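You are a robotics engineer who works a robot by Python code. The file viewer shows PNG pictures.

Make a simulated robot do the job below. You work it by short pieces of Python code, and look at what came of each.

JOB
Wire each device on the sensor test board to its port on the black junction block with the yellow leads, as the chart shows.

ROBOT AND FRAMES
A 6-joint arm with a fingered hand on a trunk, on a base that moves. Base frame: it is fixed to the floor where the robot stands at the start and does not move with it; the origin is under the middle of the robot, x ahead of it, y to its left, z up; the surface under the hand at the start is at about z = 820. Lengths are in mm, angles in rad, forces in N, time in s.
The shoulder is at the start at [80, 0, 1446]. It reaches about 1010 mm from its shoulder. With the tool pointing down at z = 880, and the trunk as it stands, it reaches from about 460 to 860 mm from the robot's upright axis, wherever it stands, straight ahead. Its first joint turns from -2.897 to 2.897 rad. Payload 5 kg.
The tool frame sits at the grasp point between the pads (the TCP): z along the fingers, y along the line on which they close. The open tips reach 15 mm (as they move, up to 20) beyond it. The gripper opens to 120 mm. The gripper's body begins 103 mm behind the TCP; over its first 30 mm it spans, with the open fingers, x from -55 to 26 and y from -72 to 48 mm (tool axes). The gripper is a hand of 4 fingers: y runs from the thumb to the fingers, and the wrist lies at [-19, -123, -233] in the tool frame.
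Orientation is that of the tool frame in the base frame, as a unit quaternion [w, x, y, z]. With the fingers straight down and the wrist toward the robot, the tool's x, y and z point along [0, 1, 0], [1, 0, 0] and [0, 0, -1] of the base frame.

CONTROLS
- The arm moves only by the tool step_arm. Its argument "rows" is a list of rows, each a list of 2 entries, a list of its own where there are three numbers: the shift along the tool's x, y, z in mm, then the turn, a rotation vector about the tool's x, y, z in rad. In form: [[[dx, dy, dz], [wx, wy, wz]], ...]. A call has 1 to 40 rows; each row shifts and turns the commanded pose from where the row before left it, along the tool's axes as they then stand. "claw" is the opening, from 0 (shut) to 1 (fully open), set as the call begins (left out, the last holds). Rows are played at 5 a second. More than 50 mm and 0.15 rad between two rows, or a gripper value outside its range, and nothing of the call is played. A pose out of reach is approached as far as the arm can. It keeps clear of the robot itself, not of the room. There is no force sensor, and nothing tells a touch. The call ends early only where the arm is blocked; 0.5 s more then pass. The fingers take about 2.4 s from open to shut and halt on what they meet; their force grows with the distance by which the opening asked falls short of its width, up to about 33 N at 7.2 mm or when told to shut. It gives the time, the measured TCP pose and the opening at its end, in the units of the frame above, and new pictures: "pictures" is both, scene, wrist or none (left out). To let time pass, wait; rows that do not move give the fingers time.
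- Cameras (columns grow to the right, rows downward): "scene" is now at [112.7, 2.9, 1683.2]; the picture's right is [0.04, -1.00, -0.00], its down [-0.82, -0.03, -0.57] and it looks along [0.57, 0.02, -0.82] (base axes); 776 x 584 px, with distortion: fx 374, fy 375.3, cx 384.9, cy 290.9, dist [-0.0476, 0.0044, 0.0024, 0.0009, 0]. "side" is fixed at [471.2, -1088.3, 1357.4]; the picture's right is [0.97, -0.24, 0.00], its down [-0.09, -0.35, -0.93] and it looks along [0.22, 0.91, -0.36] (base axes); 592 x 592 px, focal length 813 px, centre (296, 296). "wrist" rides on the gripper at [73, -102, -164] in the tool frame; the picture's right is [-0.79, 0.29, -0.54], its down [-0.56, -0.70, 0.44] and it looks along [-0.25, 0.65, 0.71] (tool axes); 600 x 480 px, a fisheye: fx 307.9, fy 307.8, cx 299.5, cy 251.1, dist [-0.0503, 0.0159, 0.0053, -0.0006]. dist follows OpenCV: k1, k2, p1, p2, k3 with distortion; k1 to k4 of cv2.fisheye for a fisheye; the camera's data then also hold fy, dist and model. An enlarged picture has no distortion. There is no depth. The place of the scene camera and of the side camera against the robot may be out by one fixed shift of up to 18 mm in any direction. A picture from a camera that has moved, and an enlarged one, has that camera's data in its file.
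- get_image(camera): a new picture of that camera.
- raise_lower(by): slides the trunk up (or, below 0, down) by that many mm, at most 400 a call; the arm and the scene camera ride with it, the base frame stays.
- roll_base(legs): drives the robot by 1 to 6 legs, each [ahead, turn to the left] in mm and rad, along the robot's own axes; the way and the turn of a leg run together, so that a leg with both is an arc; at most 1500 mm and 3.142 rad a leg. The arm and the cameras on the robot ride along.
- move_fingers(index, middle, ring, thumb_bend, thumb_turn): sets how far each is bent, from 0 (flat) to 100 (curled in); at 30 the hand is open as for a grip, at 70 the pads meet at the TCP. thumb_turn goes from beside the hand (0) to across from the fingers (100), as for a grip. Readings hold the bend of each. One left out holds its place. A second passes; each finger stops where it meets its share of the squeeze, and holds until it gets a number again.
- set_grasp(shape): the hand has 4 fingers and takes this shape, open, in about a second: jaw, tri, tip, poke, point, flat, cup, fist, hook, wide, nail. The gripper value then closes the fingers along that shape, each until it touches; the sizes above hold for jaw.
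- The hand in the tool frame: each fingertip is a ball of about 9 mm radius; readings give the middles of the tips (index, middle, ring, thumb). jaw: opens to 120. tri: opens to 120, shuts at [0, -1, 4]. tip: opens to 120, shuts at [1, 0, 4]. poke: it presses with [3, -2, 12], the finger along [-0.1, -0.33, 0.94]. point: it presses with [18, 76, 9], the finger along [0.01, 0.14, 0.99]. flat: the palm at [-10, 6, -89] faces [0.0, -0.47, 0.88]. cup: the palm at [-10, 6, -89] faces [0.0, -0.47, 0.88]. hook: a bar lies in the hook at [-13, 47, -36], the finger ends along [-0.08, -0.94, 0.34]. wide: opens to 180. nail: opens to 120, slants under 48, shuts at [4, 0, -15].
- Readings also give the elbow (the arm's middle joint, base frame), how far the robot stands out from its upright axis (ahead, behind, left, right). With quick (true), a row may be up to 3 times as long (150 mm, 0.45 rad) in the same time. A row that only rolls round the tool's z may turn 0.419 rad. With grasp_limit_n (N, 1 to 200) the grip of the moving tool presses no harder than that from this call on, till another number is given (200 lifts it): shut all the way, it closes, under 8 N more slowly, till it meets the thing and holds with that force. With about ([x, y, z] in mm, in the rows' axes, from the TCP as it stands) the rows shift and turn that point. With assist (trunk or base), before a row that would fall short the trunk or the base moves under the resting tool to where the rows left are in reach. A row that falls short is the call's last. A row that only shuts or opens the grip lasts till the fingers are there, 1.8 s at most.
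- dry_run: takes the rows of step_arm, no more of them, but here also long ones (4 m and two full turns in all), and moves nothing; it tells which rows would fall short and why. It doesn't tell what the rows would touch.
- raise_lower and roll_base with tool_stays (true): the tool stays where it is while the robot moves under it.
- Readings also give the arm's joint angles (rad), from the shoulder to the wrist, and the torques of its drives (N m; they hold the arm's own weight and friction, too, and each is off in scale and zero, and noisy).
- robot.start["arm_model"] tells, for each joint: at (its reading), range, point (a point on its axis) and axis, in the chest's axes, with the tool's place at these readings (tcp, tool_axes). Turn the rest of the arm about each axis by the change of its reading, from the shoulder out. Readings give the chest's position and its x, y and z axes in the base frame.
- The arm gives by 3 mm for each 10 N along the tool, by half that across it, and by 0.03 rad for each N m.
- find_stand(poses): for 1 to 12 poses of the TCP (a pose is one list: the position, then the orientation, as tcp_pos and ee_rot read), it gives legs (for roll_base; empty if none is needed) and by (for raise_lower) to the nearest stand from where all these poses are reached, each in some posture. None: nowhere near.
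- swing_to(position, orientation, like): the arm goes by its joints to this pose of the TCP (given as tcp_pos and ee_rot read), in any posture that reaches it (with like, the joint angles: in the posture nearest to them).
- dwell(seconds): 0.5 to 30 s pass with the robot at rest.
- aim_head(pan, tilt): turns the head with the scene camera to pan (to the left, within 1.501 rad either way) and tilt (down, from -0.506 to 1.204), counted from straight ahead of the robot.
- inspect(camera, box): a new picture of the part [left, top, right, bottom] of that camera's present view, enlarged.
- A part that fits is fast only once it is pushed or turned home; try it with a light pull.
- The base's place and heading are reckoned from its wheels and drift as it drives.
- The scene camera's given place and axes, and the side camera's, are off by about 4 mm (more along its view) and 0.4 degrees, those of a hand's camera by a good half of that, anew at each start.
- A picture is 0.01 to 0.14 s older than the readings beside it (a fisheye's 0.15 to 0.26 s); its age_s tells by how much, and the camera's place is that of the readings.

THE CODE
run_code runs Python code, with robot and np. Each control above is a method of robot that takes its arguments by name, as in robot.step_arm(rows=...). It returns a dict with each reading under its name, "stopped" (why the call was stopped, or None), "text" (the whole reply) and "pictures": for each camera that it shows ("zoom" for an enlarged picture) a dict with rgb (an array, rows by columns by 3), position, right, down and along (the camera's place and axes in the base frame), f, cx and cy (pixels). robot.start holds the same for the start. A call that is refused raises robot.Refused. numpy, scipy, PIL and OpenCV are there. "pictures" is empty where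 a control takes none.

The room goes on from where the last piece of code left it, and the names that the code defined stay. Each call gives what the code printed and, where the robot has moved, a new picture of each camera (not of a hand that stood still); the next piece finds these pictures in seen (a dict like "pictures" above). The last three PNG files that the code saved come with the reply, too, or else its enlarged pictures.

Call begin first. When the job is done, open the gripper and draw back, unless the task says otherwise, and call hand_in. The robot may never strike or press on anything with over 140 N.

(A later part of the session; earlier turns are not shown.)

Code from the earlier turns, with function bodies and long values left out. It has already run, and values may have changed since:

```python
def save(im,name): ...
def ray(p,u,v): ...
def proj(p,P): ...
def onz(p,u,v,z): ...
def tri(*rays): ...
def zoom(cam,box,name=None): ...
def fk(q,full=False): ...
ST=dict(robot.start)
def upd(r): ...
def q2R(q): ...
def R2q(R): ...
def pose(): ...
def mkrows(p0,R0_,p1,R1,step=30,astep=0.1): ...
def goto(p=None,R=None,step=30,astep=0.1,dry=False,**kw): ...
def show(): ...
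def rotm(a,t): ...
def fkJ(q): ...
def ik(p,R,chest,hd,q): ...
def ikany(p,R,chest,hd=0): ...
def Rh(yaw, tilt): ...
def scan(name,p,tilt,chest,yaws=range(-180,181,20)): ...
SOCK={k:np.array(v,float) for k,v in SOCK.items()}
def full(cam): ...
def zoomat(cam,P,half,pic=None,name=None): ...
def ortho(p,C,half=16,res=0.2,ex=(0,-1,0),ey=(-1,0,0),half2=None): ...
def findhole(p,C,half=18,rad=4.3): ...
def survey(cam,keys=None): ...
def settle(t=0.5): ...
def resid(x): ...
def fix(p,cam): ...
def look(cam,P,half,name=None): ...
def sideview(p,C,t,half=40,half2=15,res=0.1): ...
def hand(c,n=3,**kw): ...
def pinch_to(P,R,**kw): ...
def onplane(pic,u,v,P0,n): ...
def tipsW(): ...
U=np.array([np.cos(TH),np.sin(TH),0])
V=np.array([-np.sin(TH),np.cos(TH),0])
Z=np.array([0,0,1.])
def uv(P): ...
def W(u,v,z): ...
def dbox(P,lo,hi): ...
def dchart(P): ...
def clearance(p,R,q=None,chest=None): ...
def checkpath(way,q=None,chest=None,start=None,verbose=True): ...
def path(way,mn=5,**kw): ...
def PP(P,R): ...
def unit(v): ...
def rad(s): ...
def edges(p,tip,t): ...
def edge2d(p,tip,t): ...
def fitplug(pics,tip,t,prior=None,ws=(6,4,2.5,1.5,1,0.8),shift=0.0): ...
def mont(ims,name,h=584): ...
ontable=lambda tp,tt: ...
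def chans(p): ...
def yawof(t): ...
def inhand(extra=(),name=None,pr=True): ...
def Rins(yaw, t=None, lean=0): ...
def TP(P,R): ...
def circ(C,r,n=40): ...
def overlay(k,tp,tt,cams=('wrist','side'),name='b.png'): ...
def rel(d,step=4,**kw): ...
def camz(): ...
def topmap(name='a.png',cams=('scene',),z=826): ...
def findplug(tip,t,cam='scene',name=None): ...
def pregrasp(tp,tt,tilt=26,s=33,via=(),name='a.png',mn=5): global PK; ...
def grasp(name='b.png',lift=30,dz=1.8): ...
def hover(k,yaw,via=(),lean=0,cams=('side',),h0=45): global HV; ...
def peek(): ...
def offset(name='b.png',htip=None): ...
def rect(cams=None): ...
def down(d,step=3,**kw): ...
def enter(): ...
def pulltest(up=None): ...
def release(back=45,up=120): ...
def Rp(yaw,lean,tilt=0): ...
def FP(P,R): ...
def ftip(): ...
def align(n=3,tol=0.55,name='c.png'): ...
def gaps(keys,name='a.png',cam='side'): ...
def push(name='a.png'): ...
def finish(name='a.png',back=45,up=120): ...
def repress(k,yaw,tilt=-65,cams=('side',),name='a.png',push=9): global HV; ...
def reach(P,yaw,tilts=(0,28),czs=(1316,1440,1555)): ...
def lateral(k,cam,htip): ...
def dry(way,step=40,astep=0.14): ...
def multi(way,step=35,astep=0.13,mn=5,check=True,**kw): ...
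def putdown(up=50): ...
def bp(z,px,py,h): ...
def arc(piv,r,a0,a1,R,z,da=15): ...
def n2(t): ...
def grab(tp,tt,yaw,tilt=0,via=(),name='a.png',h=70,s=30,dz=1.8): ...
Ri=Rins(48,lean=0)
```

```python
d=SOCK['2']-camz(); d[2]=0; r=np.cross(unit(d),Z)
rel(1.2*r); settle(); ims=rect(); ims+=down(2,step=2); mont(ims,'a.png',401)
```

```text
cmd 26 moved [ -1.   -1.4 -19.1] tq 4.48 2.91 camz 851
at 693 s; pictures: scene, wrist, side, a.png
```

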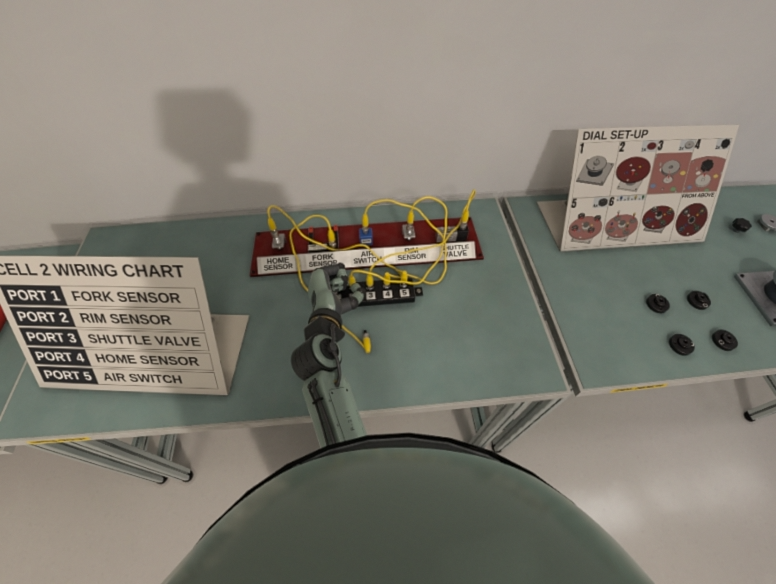

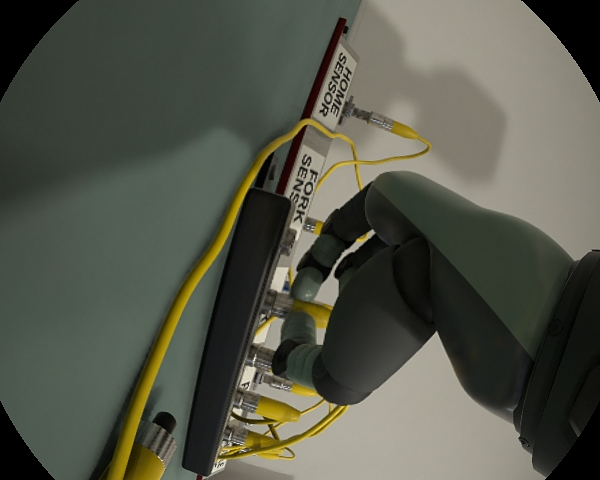

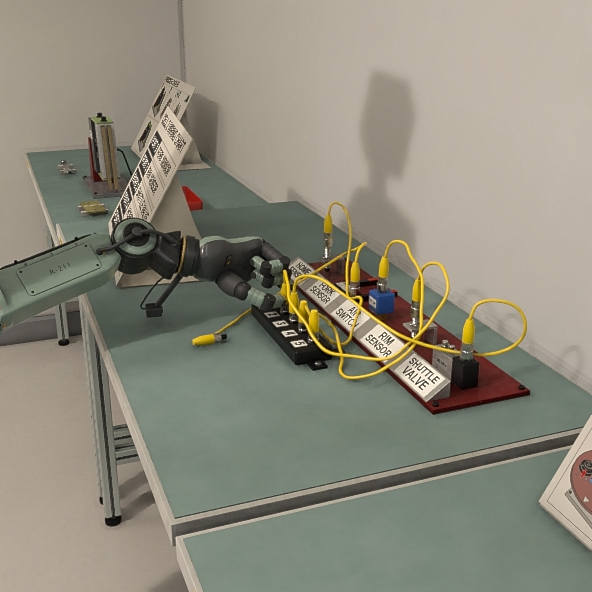

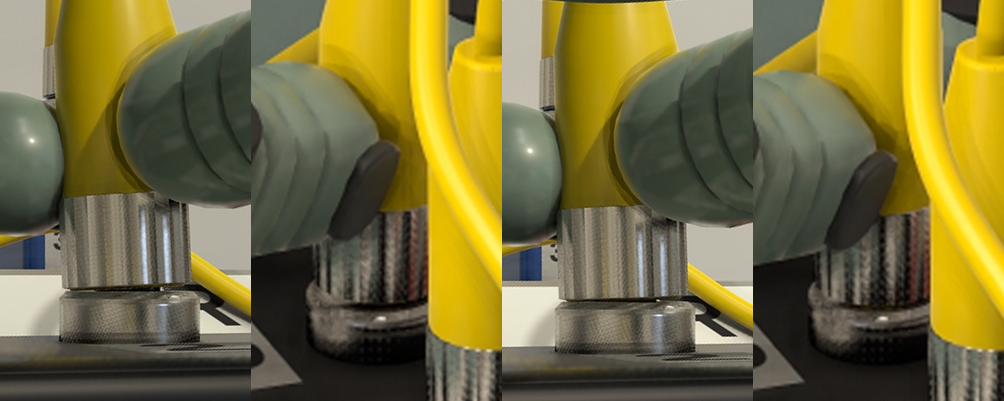

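```python
rel(1.5*r+[0,0,1]); HV['cmd']-=1; settle(); im0=rect()
finish(up=130); mont(im0,'c.png',401); gaps(['2','3','4','5','shut','rim','air'],'b.png')
```

```text
cmd 27 moved [ -0.4  -2.5 -19.1] tq 3.66 2.32 camz 850
cmd 16 moved [ -1.2  -2.9 -15.2] tq 14.68 12.0 camz 856
cmd 24 moved [ -2.7  -2.5 -17.8] tq 6.94 4.41 camz 853
clear [('knuck', 's2', 51), ('cam', 'table', 56), ('knuck', 's1', 58), ('knuck', 'block', 60)] q [-0.62 -0.02  0.    2.27 -0.71 -1.13 -0.73]
2 depth 11.3 [32]; 3 depth 10.8 [29]; 4 depth 11.0 [28]; 5 depth 10.8 [39]; shut depth 10.8 [47]; rim depth 10.8 [32]; air depth 10.5 [47];
at 704 s; pictures: scene, wrist, side, a.png, c.png, b.png
```

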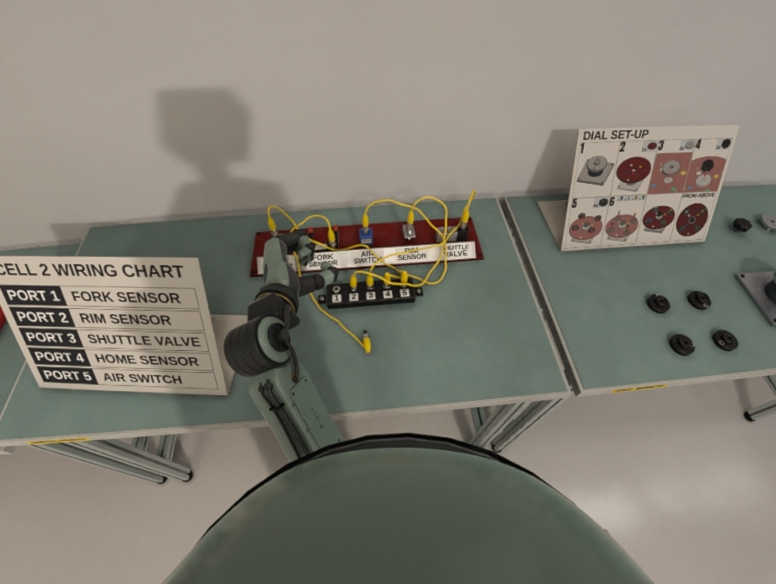

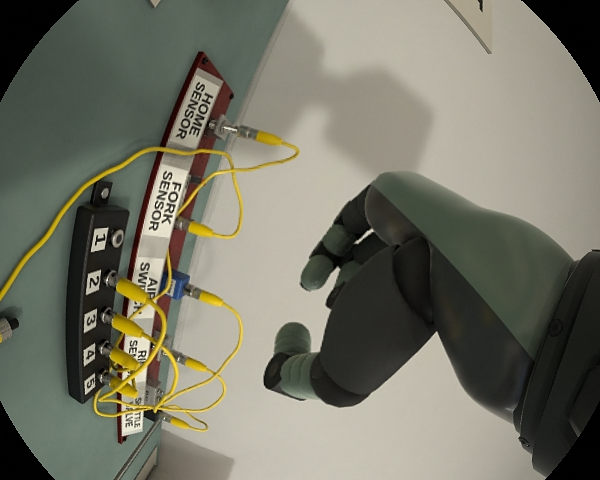

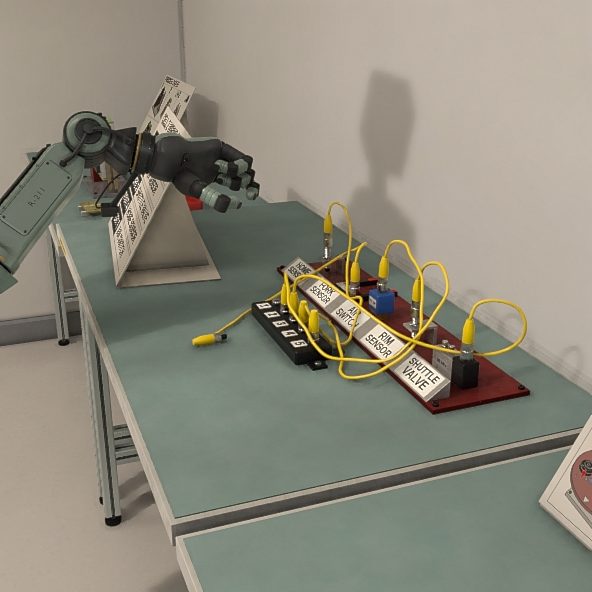

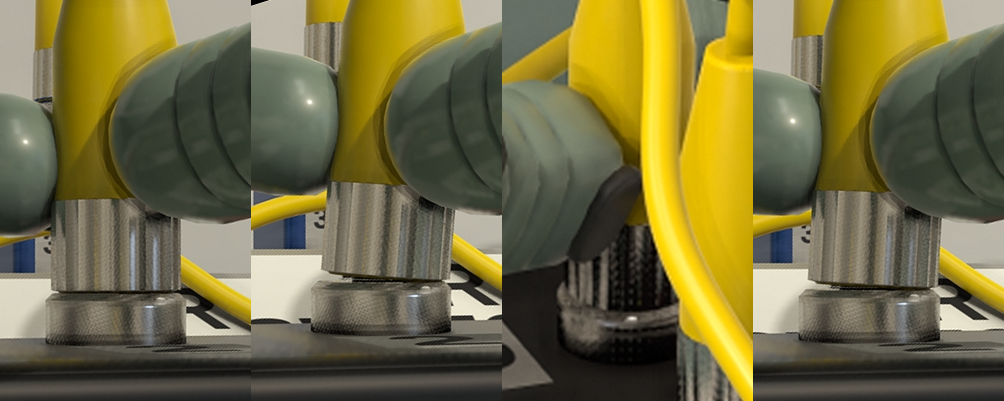

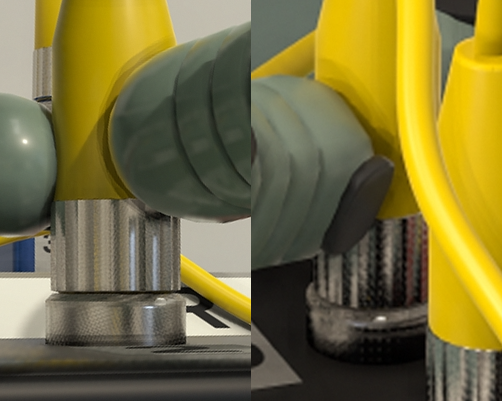

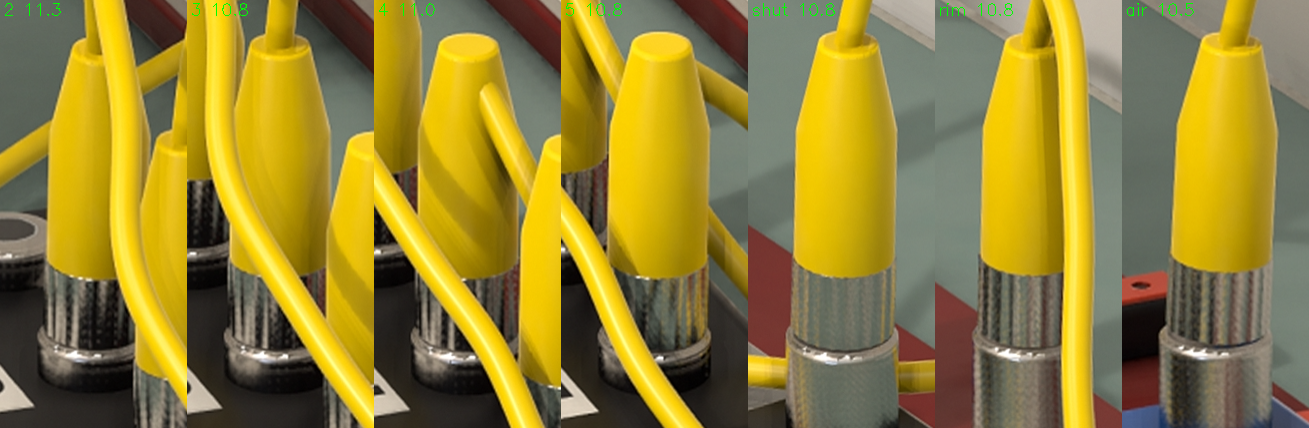

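```python
tp,tt,i1=findplug(W(660,-15,827.5),U,'scene'); tp,tt,i2=findplug(tp,tt,'side'); print(uv(tp-54*tt))
zz=look('scene',W(680,30,826),60); im=ortho(zz,W(680,30,824),120,0.3,-V,-U,120)[0]
mont([im]+i2,'a.png',700)
G=tp-33*tt
for yw in (-83,): reach(G,yw,tilts=(0,26),czs=(1400,1440,1480,1520,1555))
z=look('wrist',SOCK['2']+20*Z,40,'b.png')
```

```text
plug scene tip uv [657.98 -14.41 827.8 ] yaw -79.1 [66]
plug side tip uv [658.2  -12.67 827.79] yaw -80.3 [77]
[604.25 -15.13 827.92]
yaw -83 tilt 0: | 1400 [-0.7 -2.   1.7] | 1440 [-0.6 -1.9  1.8] | 1480 [-0.6 -1.8  1.8] | 1520 [-0.6 -1.7  1.9] | 1555 [-0.6 -1.6  2. ]
yaw -83 tilt 26: | 1400 [-0.8 -1.6  2.1] [ 2.4  1.6 -1.1] | 1440 [-0.8 -1.5  2.1] [ 2.4  1.5 -1. ] | 1480 [-0.8 -1.5  2.2] [ 2.4  1.5 -0.9] | 1520 [-0.8 -1.4  2.3] [ 2.4  1.4 -0.8] | 1555 [-0.8 -1.3  2.4] [ 2.3  1.3 -0.8]
at 704 s; pictures: a.png, b.png
```

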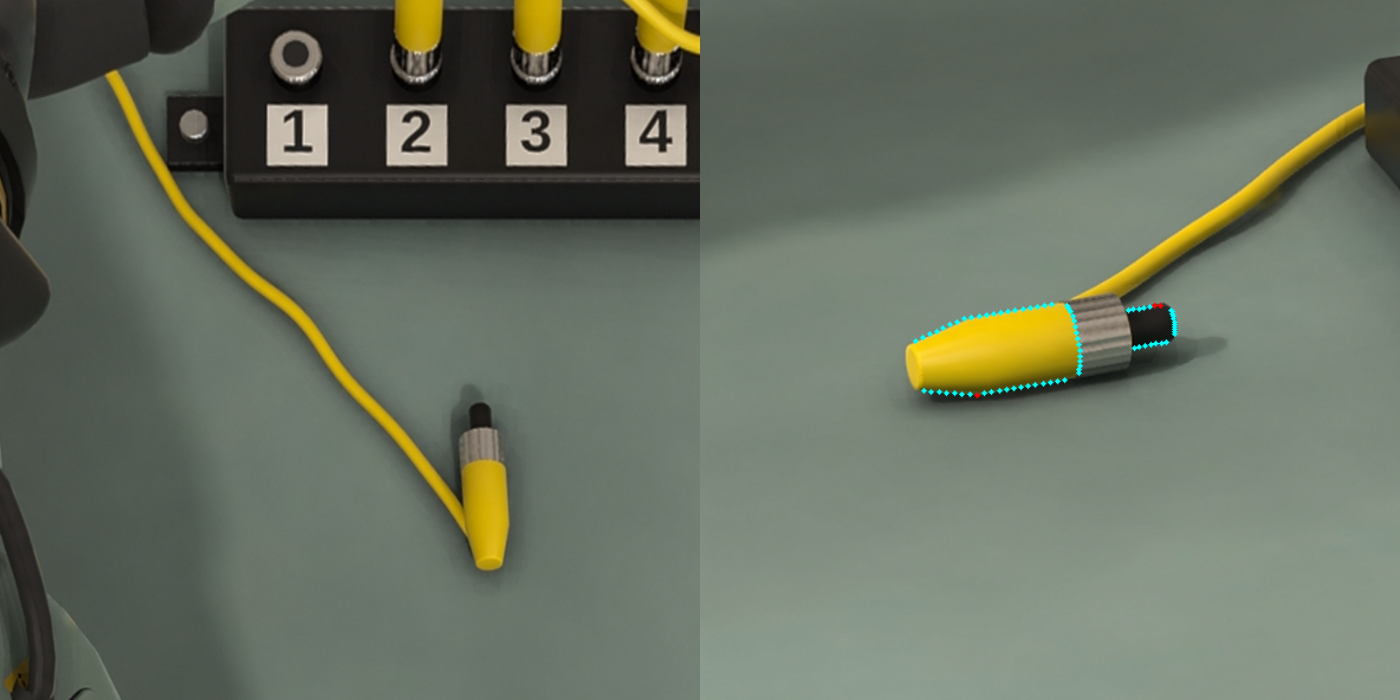

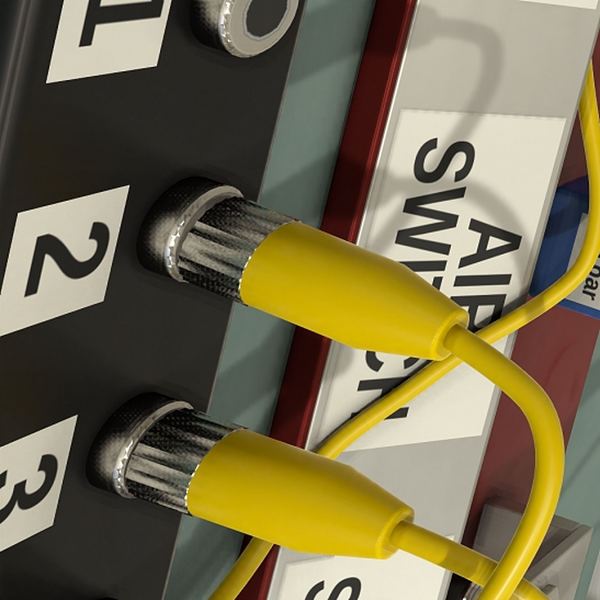

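```python
G=tp-25*tt; y0=yawof(tt)+180; print(y0)
for cz in (1480,1510,1540):
    way=[PP(G+60*Z,Rh(y0,0)),PP(G+2*Z,Rh(y0,0)),PP(G+26*Z,Rh(y0,0)),PP(W(620,5,853),Rh(10,0)),PP(W(605,20,853),Rh(-95,0)),PP(W(605,20,831),Rh(-95,0)),PP(W(605,20,868),Rh(-95,0))]
    st=PP(G+100*Z,Rh(y0,0)); q,_=ik(*st,np.array([131,0,cz]),0,[0.1,0.2,0,1.5,0.6,-1.7,-1.5])
    print(cz,end=' '); 
    if q is not None: checkpath(way,q=q,chest=[131,0,cz],start=st)
for yw in (70,85,100): reach(W(605,20,828),yw,tilts=(26,),czs=(1440,1460,1480,1500))
print(dry([PP(W(680,0,1000),Rh(50,0))]))
```

```text
99.72077393681533
1480 IK FAIL toward [594.4   94.93 852.  ] 1.0 [-0.53  0.14  0.    1.45 -0.55 -1.94  2.08]
1510 clear [('knuck', 'table', 2), ('palm', 'table', 39), ('knuck', 'block', 41), ('palm', 's2', 63)] q [-0.53  0.14  0.    1.47 -0.56 -1.96  2.07]
1540 clear [('knuck', 'table', 2), ('palm', 'table', 39), ('knuck', 'block', 41), ('palm', 's2', 63)] q [-0.53  0.14  0.    1.37 -0.54 -1.88  2.12]
yaw 70 tilt 26: | 1440 [ 0.7 -1.8 -1.1] | 1460 [ 0.7 -1.7 -1.2] | 1480 [ 0.7 -1.7 -1.2] | 1500 [ 0.7 -1.7 -1.2]
yaw 85 tilt 26: | 1440 [ 0.7 -1.9 -1.3] | 1460 [ 0.7 -1.9 -1.3] | 1480 [ 0.7 -1.8 -1.4] | 1500 [ 0.7 -1.7 -1.4]
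yaw 100 tilt 26: | 1440 [ 0.6 -2.  -1.5] | 1460 [ 0.6 -1.9 -1.5] | 1480 [ 0.6 -1.9 -1.6] | 1500 [ 0.6 -1.8 -1.6]
every row is in reach
at 704 s; pictures: scene, wrist, side
```

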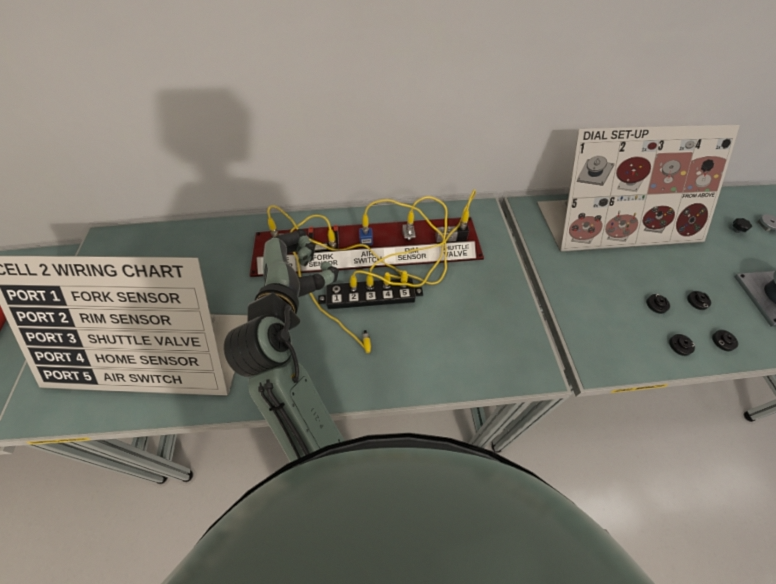

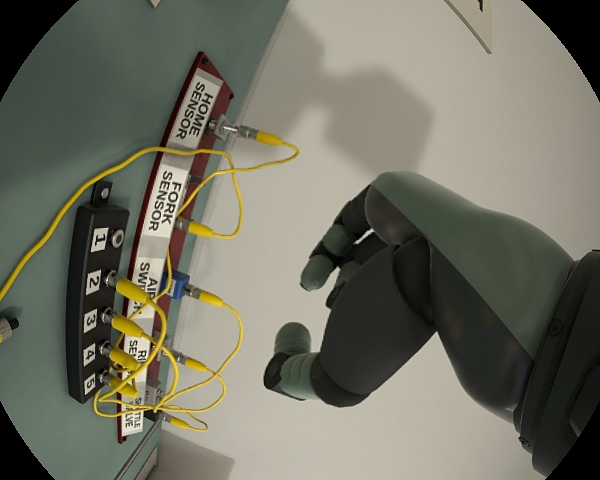

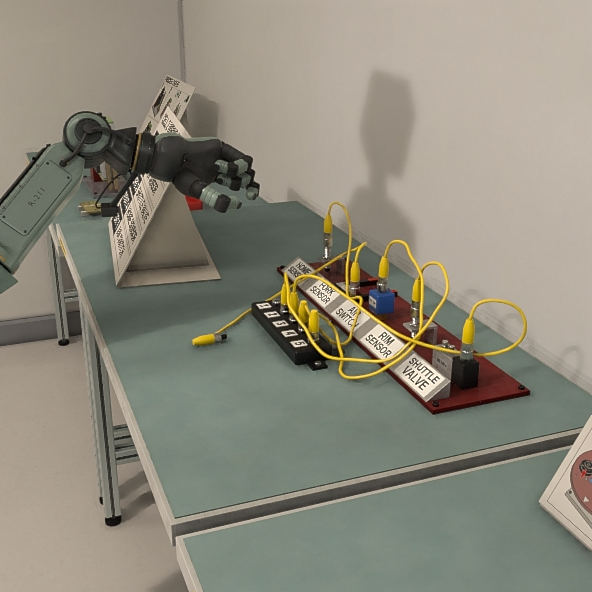

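```python
upd(robot.raise_lower(by=1530-ST['chest position'][2])); print(uv(pose()[0]))
Rg=Rh(y0,0); G=tp-12*tt
way=[PP(W(680,10,1080),Rh(50,-20)),PP(G+100*Z,Rh(80,0)),PP(G+60*Z,Rg),PP(G+18*Z,Rg)]
d=dry(way); print(d); assert 'every row' in d
multi(way,claw=0.20); settle()
tp,tt,ims=findplug(tp,tt,'side'); 
try: tp2,tt2,i2=findplug(tp,tt,'wrist'); ims+=i2
except Exception as e: print(e)
a,b=tipsW(); print(uv(a),uv(b),ST['fingertips'])
mont(ims,'a.png',600)
```

```text
[ 724.72   52.32 1205.2 ]
every row is in reach

clear [('knuck', 'table', 18), ('knuck', 'block', 34), ('palm', 'table', 55), ('palm', 's2', 57)] q [ 0.1   0.27  0.    1.16  0.62 -1.62 -1.87]
plug side tip uv [658.37 -12.58 827.8 ] yaw -80.6 [57]
plug wrist tip uv [656.04 -14.95 827.79] yaw -80.0 [45]
[644.41   9.97 843.94] [647.69 -34.44 844.67] [[3.9, 22.4, -15.0], [-11.0, -4.3, -55.7], [-33.1, -7.5, -64.5], [2.6, -22.1, -16.0]]
at 711 s; pictures: scene, wrist, side, a.png
```

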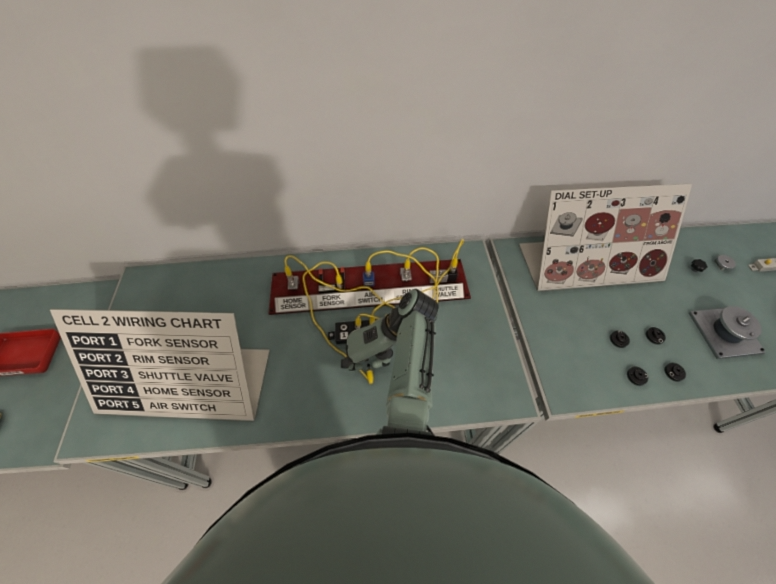

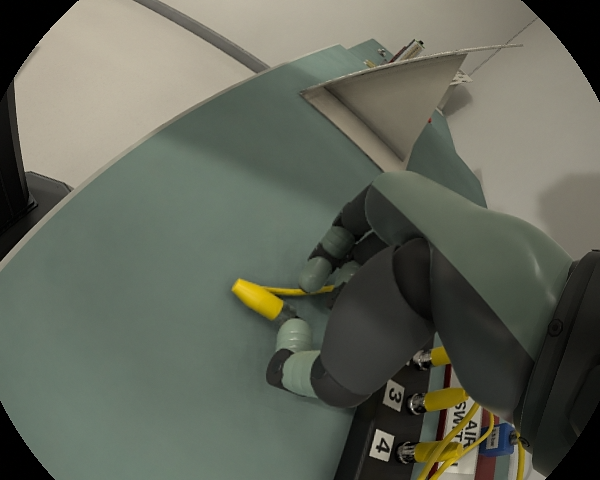

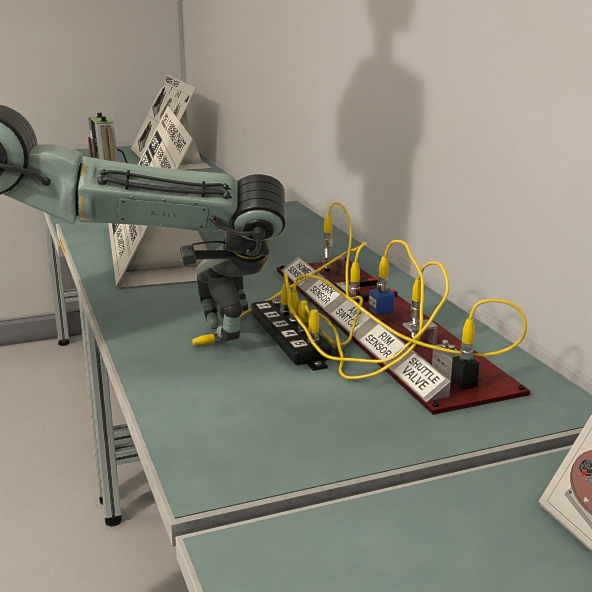

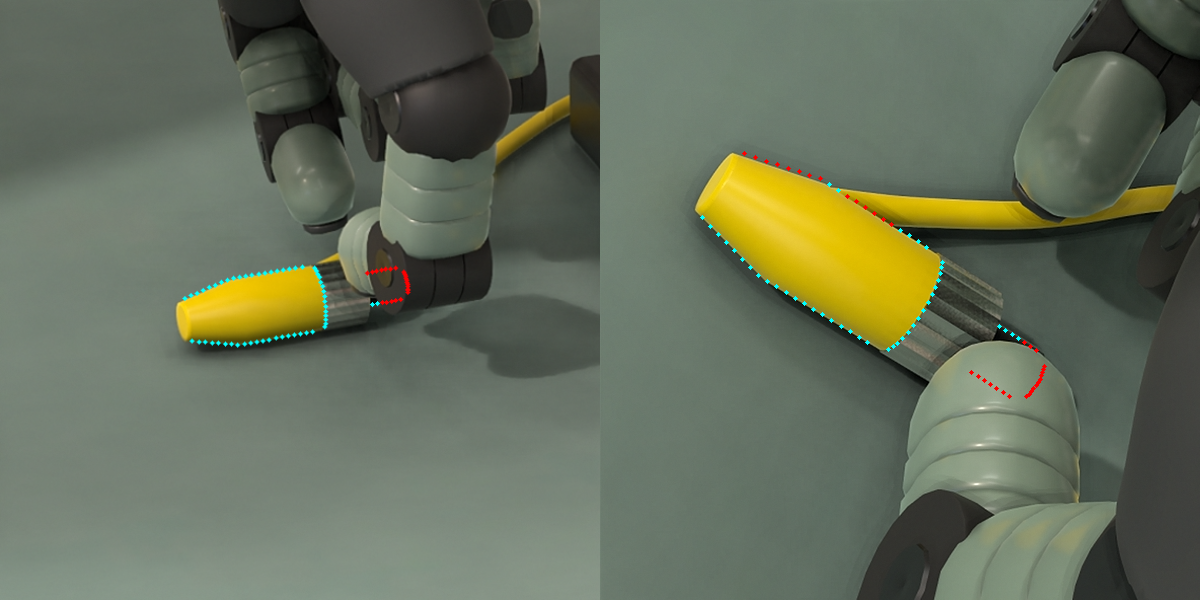

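```python
tp,tt=tp2,tt2; y=Rg[:,1]
pinch_to(tp-2*tt-6*y+12*Z,Rg,step=5); settle(); pinch_to(tp-2*tt-6*y+1.8*Z,Rg,step=3); settle(); a,b=tipsW(); print(uv(a),uv(b))
ims=[look('wrist',tp-20*tt,60)['rgb']]
pinch_to(tp-14*tt-3*y+1.8*Z,Rg,step=3); settle(); ims.append(look('wrist',tp-20*tt,60)['rgb'])
pinch_to(tp-25*tt-1*y+1.8*Z,Rg,step=3); settle(); a,b=tipsW(); print(uv(a),uv(b))
ims.append(look('wrist',tp-20*tt,60)['rgb']); mont(ims,'a.png',550)
```

```text
[653.87  -0.69 830.  ] [656.93 -43.39 830.89]
[630.14   4.01 829.34] [634.19 -40.14 830.69]
at 718 s; pictures: scene, wrist, side, a.png
```

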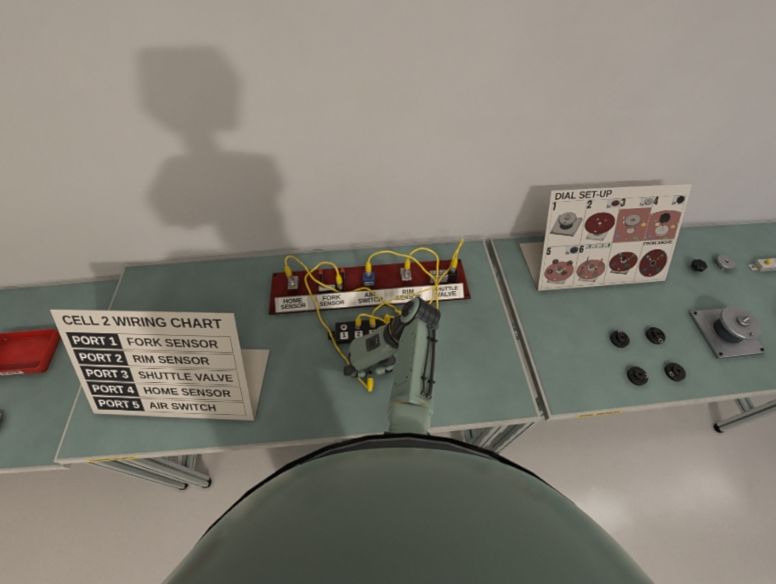

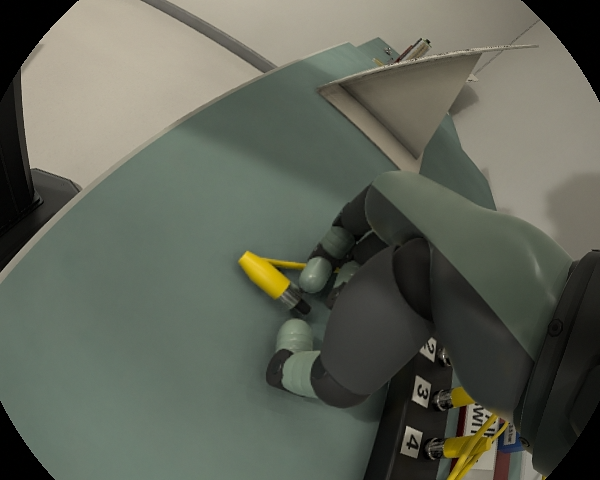

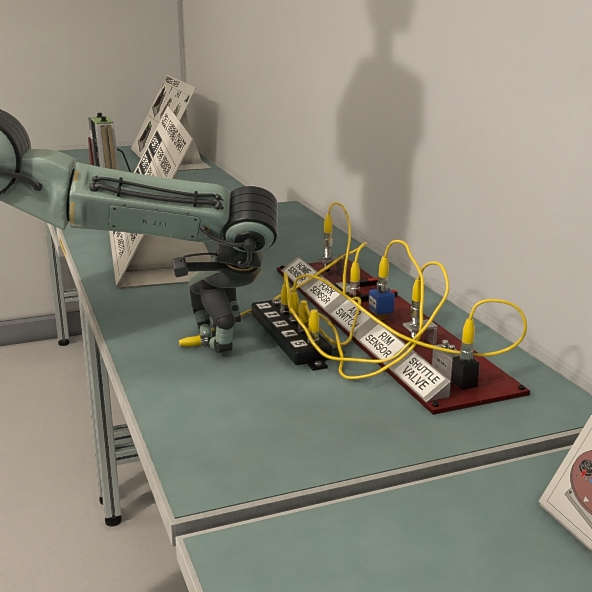

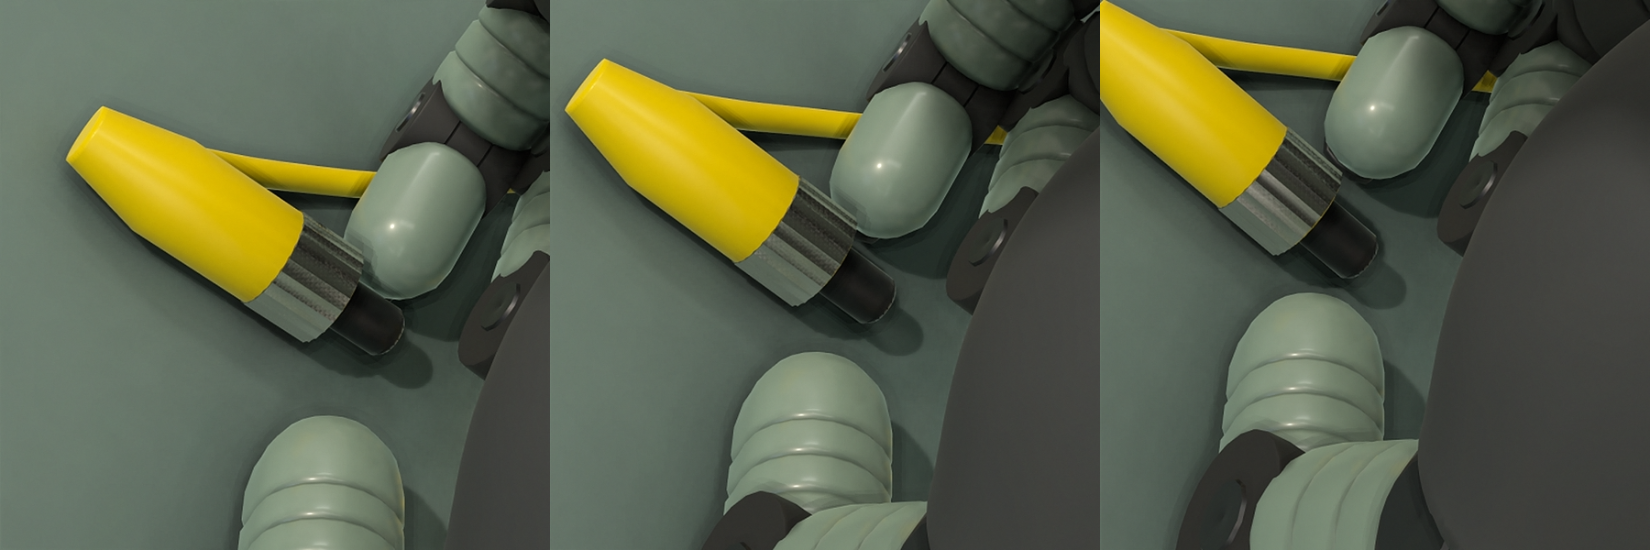

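```python
rel([0,0,16],step=5); settle()
tp,tt,ims=findplug(tp-22*tt,tt,'wrist'); 
n=np.cross(Z,tt); y0=(yawof(tt)+180+180)%360-180-22; Rg=Rh(y0,0); y=Rg[:,1]; print(y0)
I=tp-13*tt+18*n; C=I-22.4*y
pinch_to(C+14*Z,Rg,step=5); settle(); tp,tt,i2=findplug(tp,tt,'wrist'); n=np.cross(Z,tt); I=tp-13*tt+18*n; C=I-22.4*y
pinch_to(C+7*Z,Rg,step=4); settle(); pinch_to(C+1.8*Z,Rg,step=3); settle(); a,b=tipsW(); print(uv(a),uv(b),(tp-a)@tt,(a-tp)@n,(tp-b)@tt,(b-tp)@n)
mont(ims+i2+[look('wrist',tp-20*tt,60)['rgb']],'a.png',550)
```

```text
plug wrist tip uv [635.78  -9.87 827.79] yaw -91.0 [59]
66.99915868165516
plug wrist tip uv [634.61  -8.12 827.78] yaw -90.5 [57]
[622.54  10.36 831.56] [602.16 -27.64 832.93] 14.411229048916775 16.721609377793484 29.586037315294824 -23.640919799950073
at 724 s; pictures: scene, wrist, side, a.png
```

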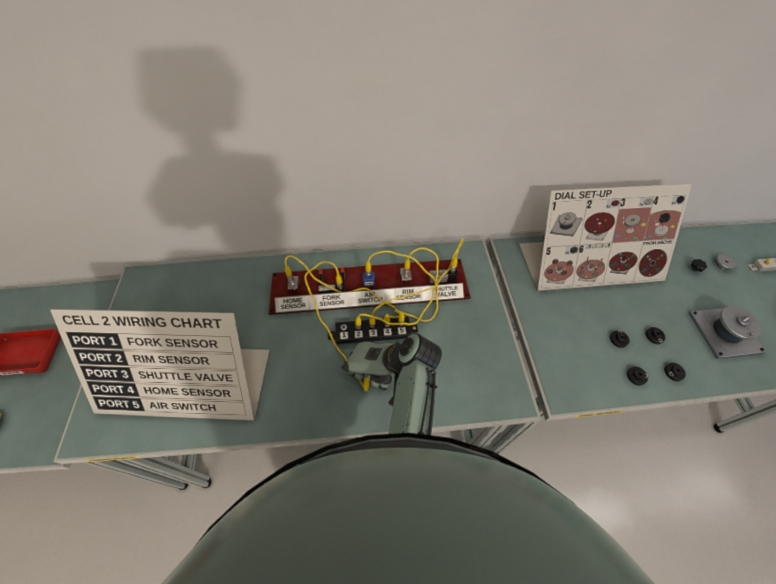

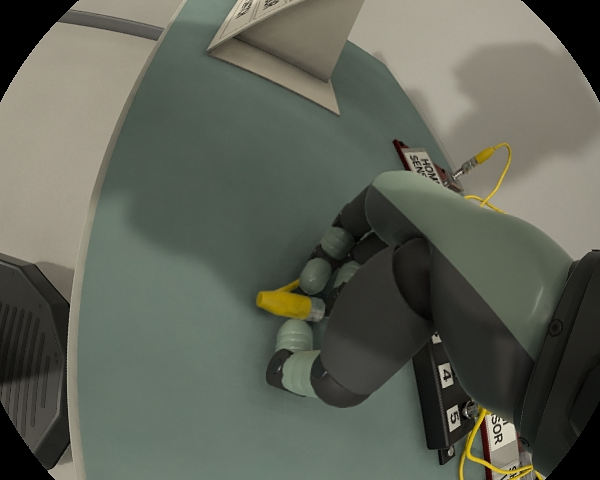

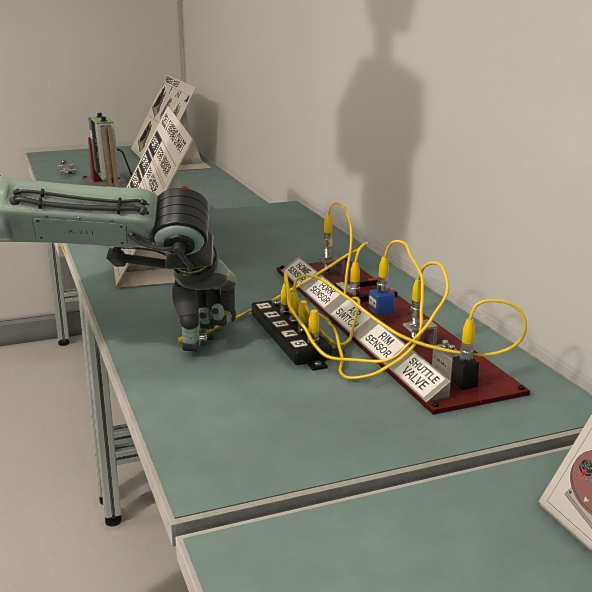

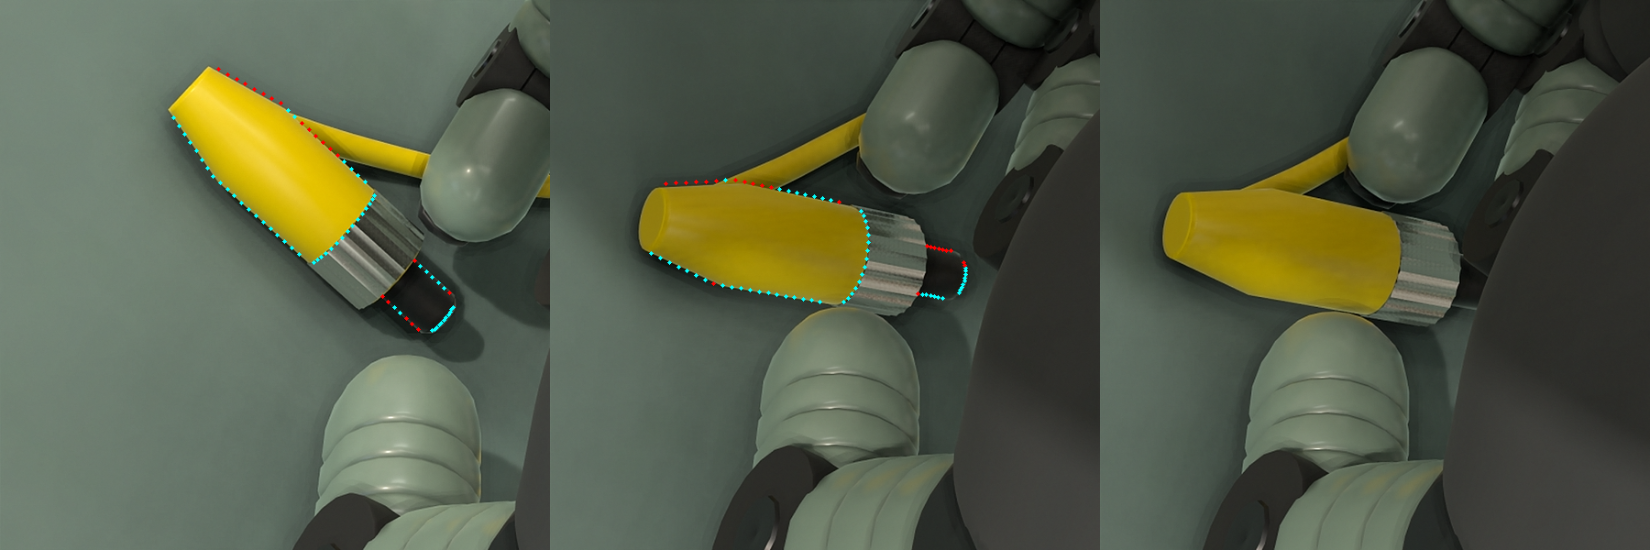

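```python
hand(0.0,n=3,grasp_limit_n=6); a,b=tipsW(); print('tips z %.1f %.1f'%(a[2],b[2]),ST['opening'])
ims=[look('wrist',(a+b)/2,60)['rgb']]
rel([0,0,14],step=5,claw=0.0,grasp_limit_n=12); settle(); print(ST['opening']); a,b=tipsW()
ims+=[look('wrist',(a+b)/2,60)['rgb'],look('side',(a+b)/2,50)['rgb']]; mont(ims,'a.png',550)
```

```text
tips z 832.7 834.3 15.5
10.7
at 728 s; pictures: scene, wrist, side, a.png
```

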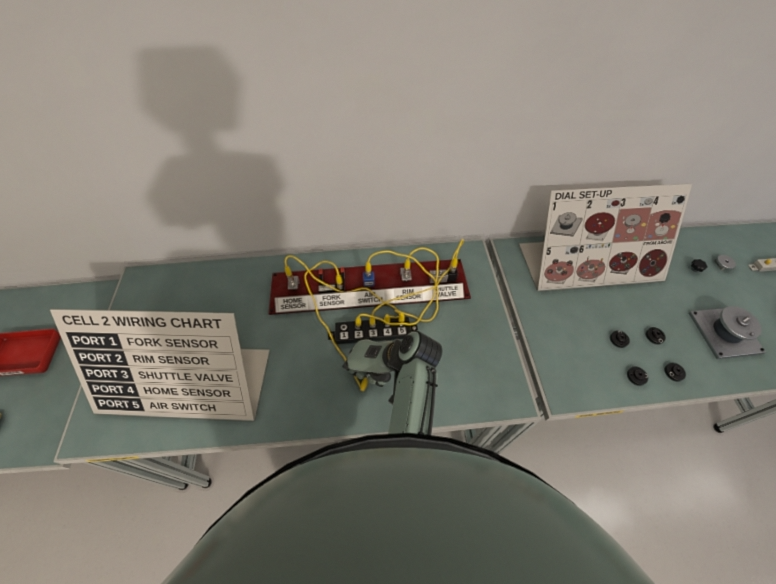

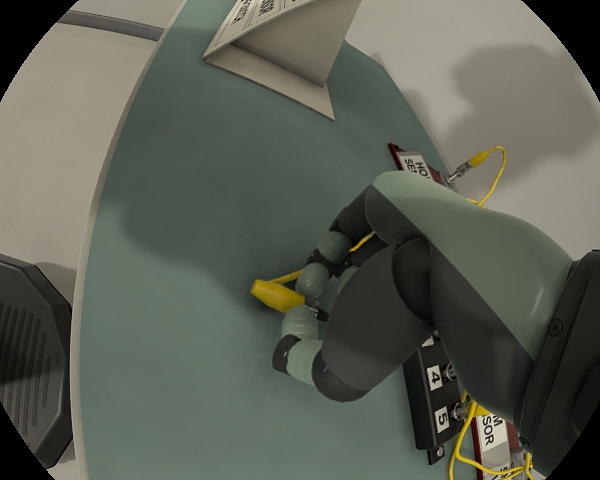

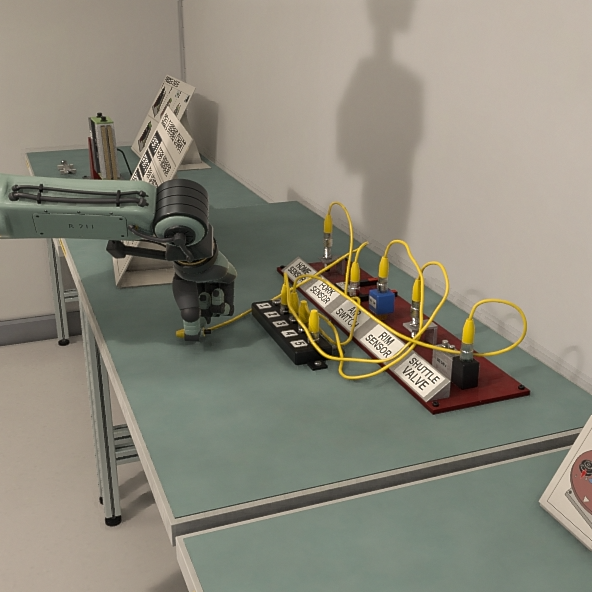

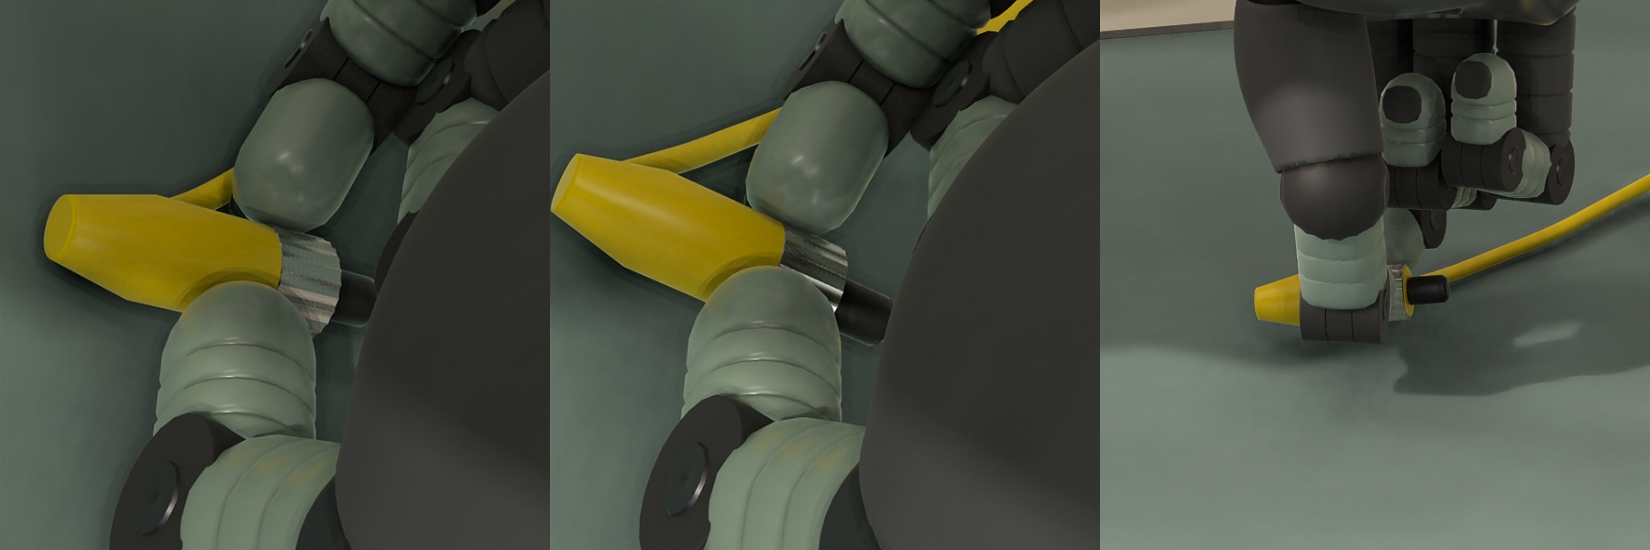

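```python
way=[PP(W(618,0,848),Rh(5,0)),PP(W(608,20,847),Rh(-50,0)),PP(W(602,28,846),Rh(-98,0))]
d=dry(way+[PP(W(602,28,830),Rh(-98,0)),PP(W(602,28,868),Rh(-98,0))]); print(d); assert 'every row' in d
multi(way,astep=0.13); print(ST['opening'])
ims=[look('wrist',tipsW()[0],60)['rgb']]
putdown(35); settle(); ims.append(look('wrist',W(602,28,828),80)['rgb']); ims.append(look('side',W(640,28,828),80)['rgb']); mont(ims,'a.png',500)
```

```text
every row is in reach

clear [('knuck', 'table', 17), ('knuck', 'block', 49), ('palm', 'table', 55), ('palm', 'chart', 66)] q [-0.55  0.17  0.    1.31 -0.51 -1.88  2.2 ]
10.6
at 738 s; pictures: scene, wrist, side, a.png
```

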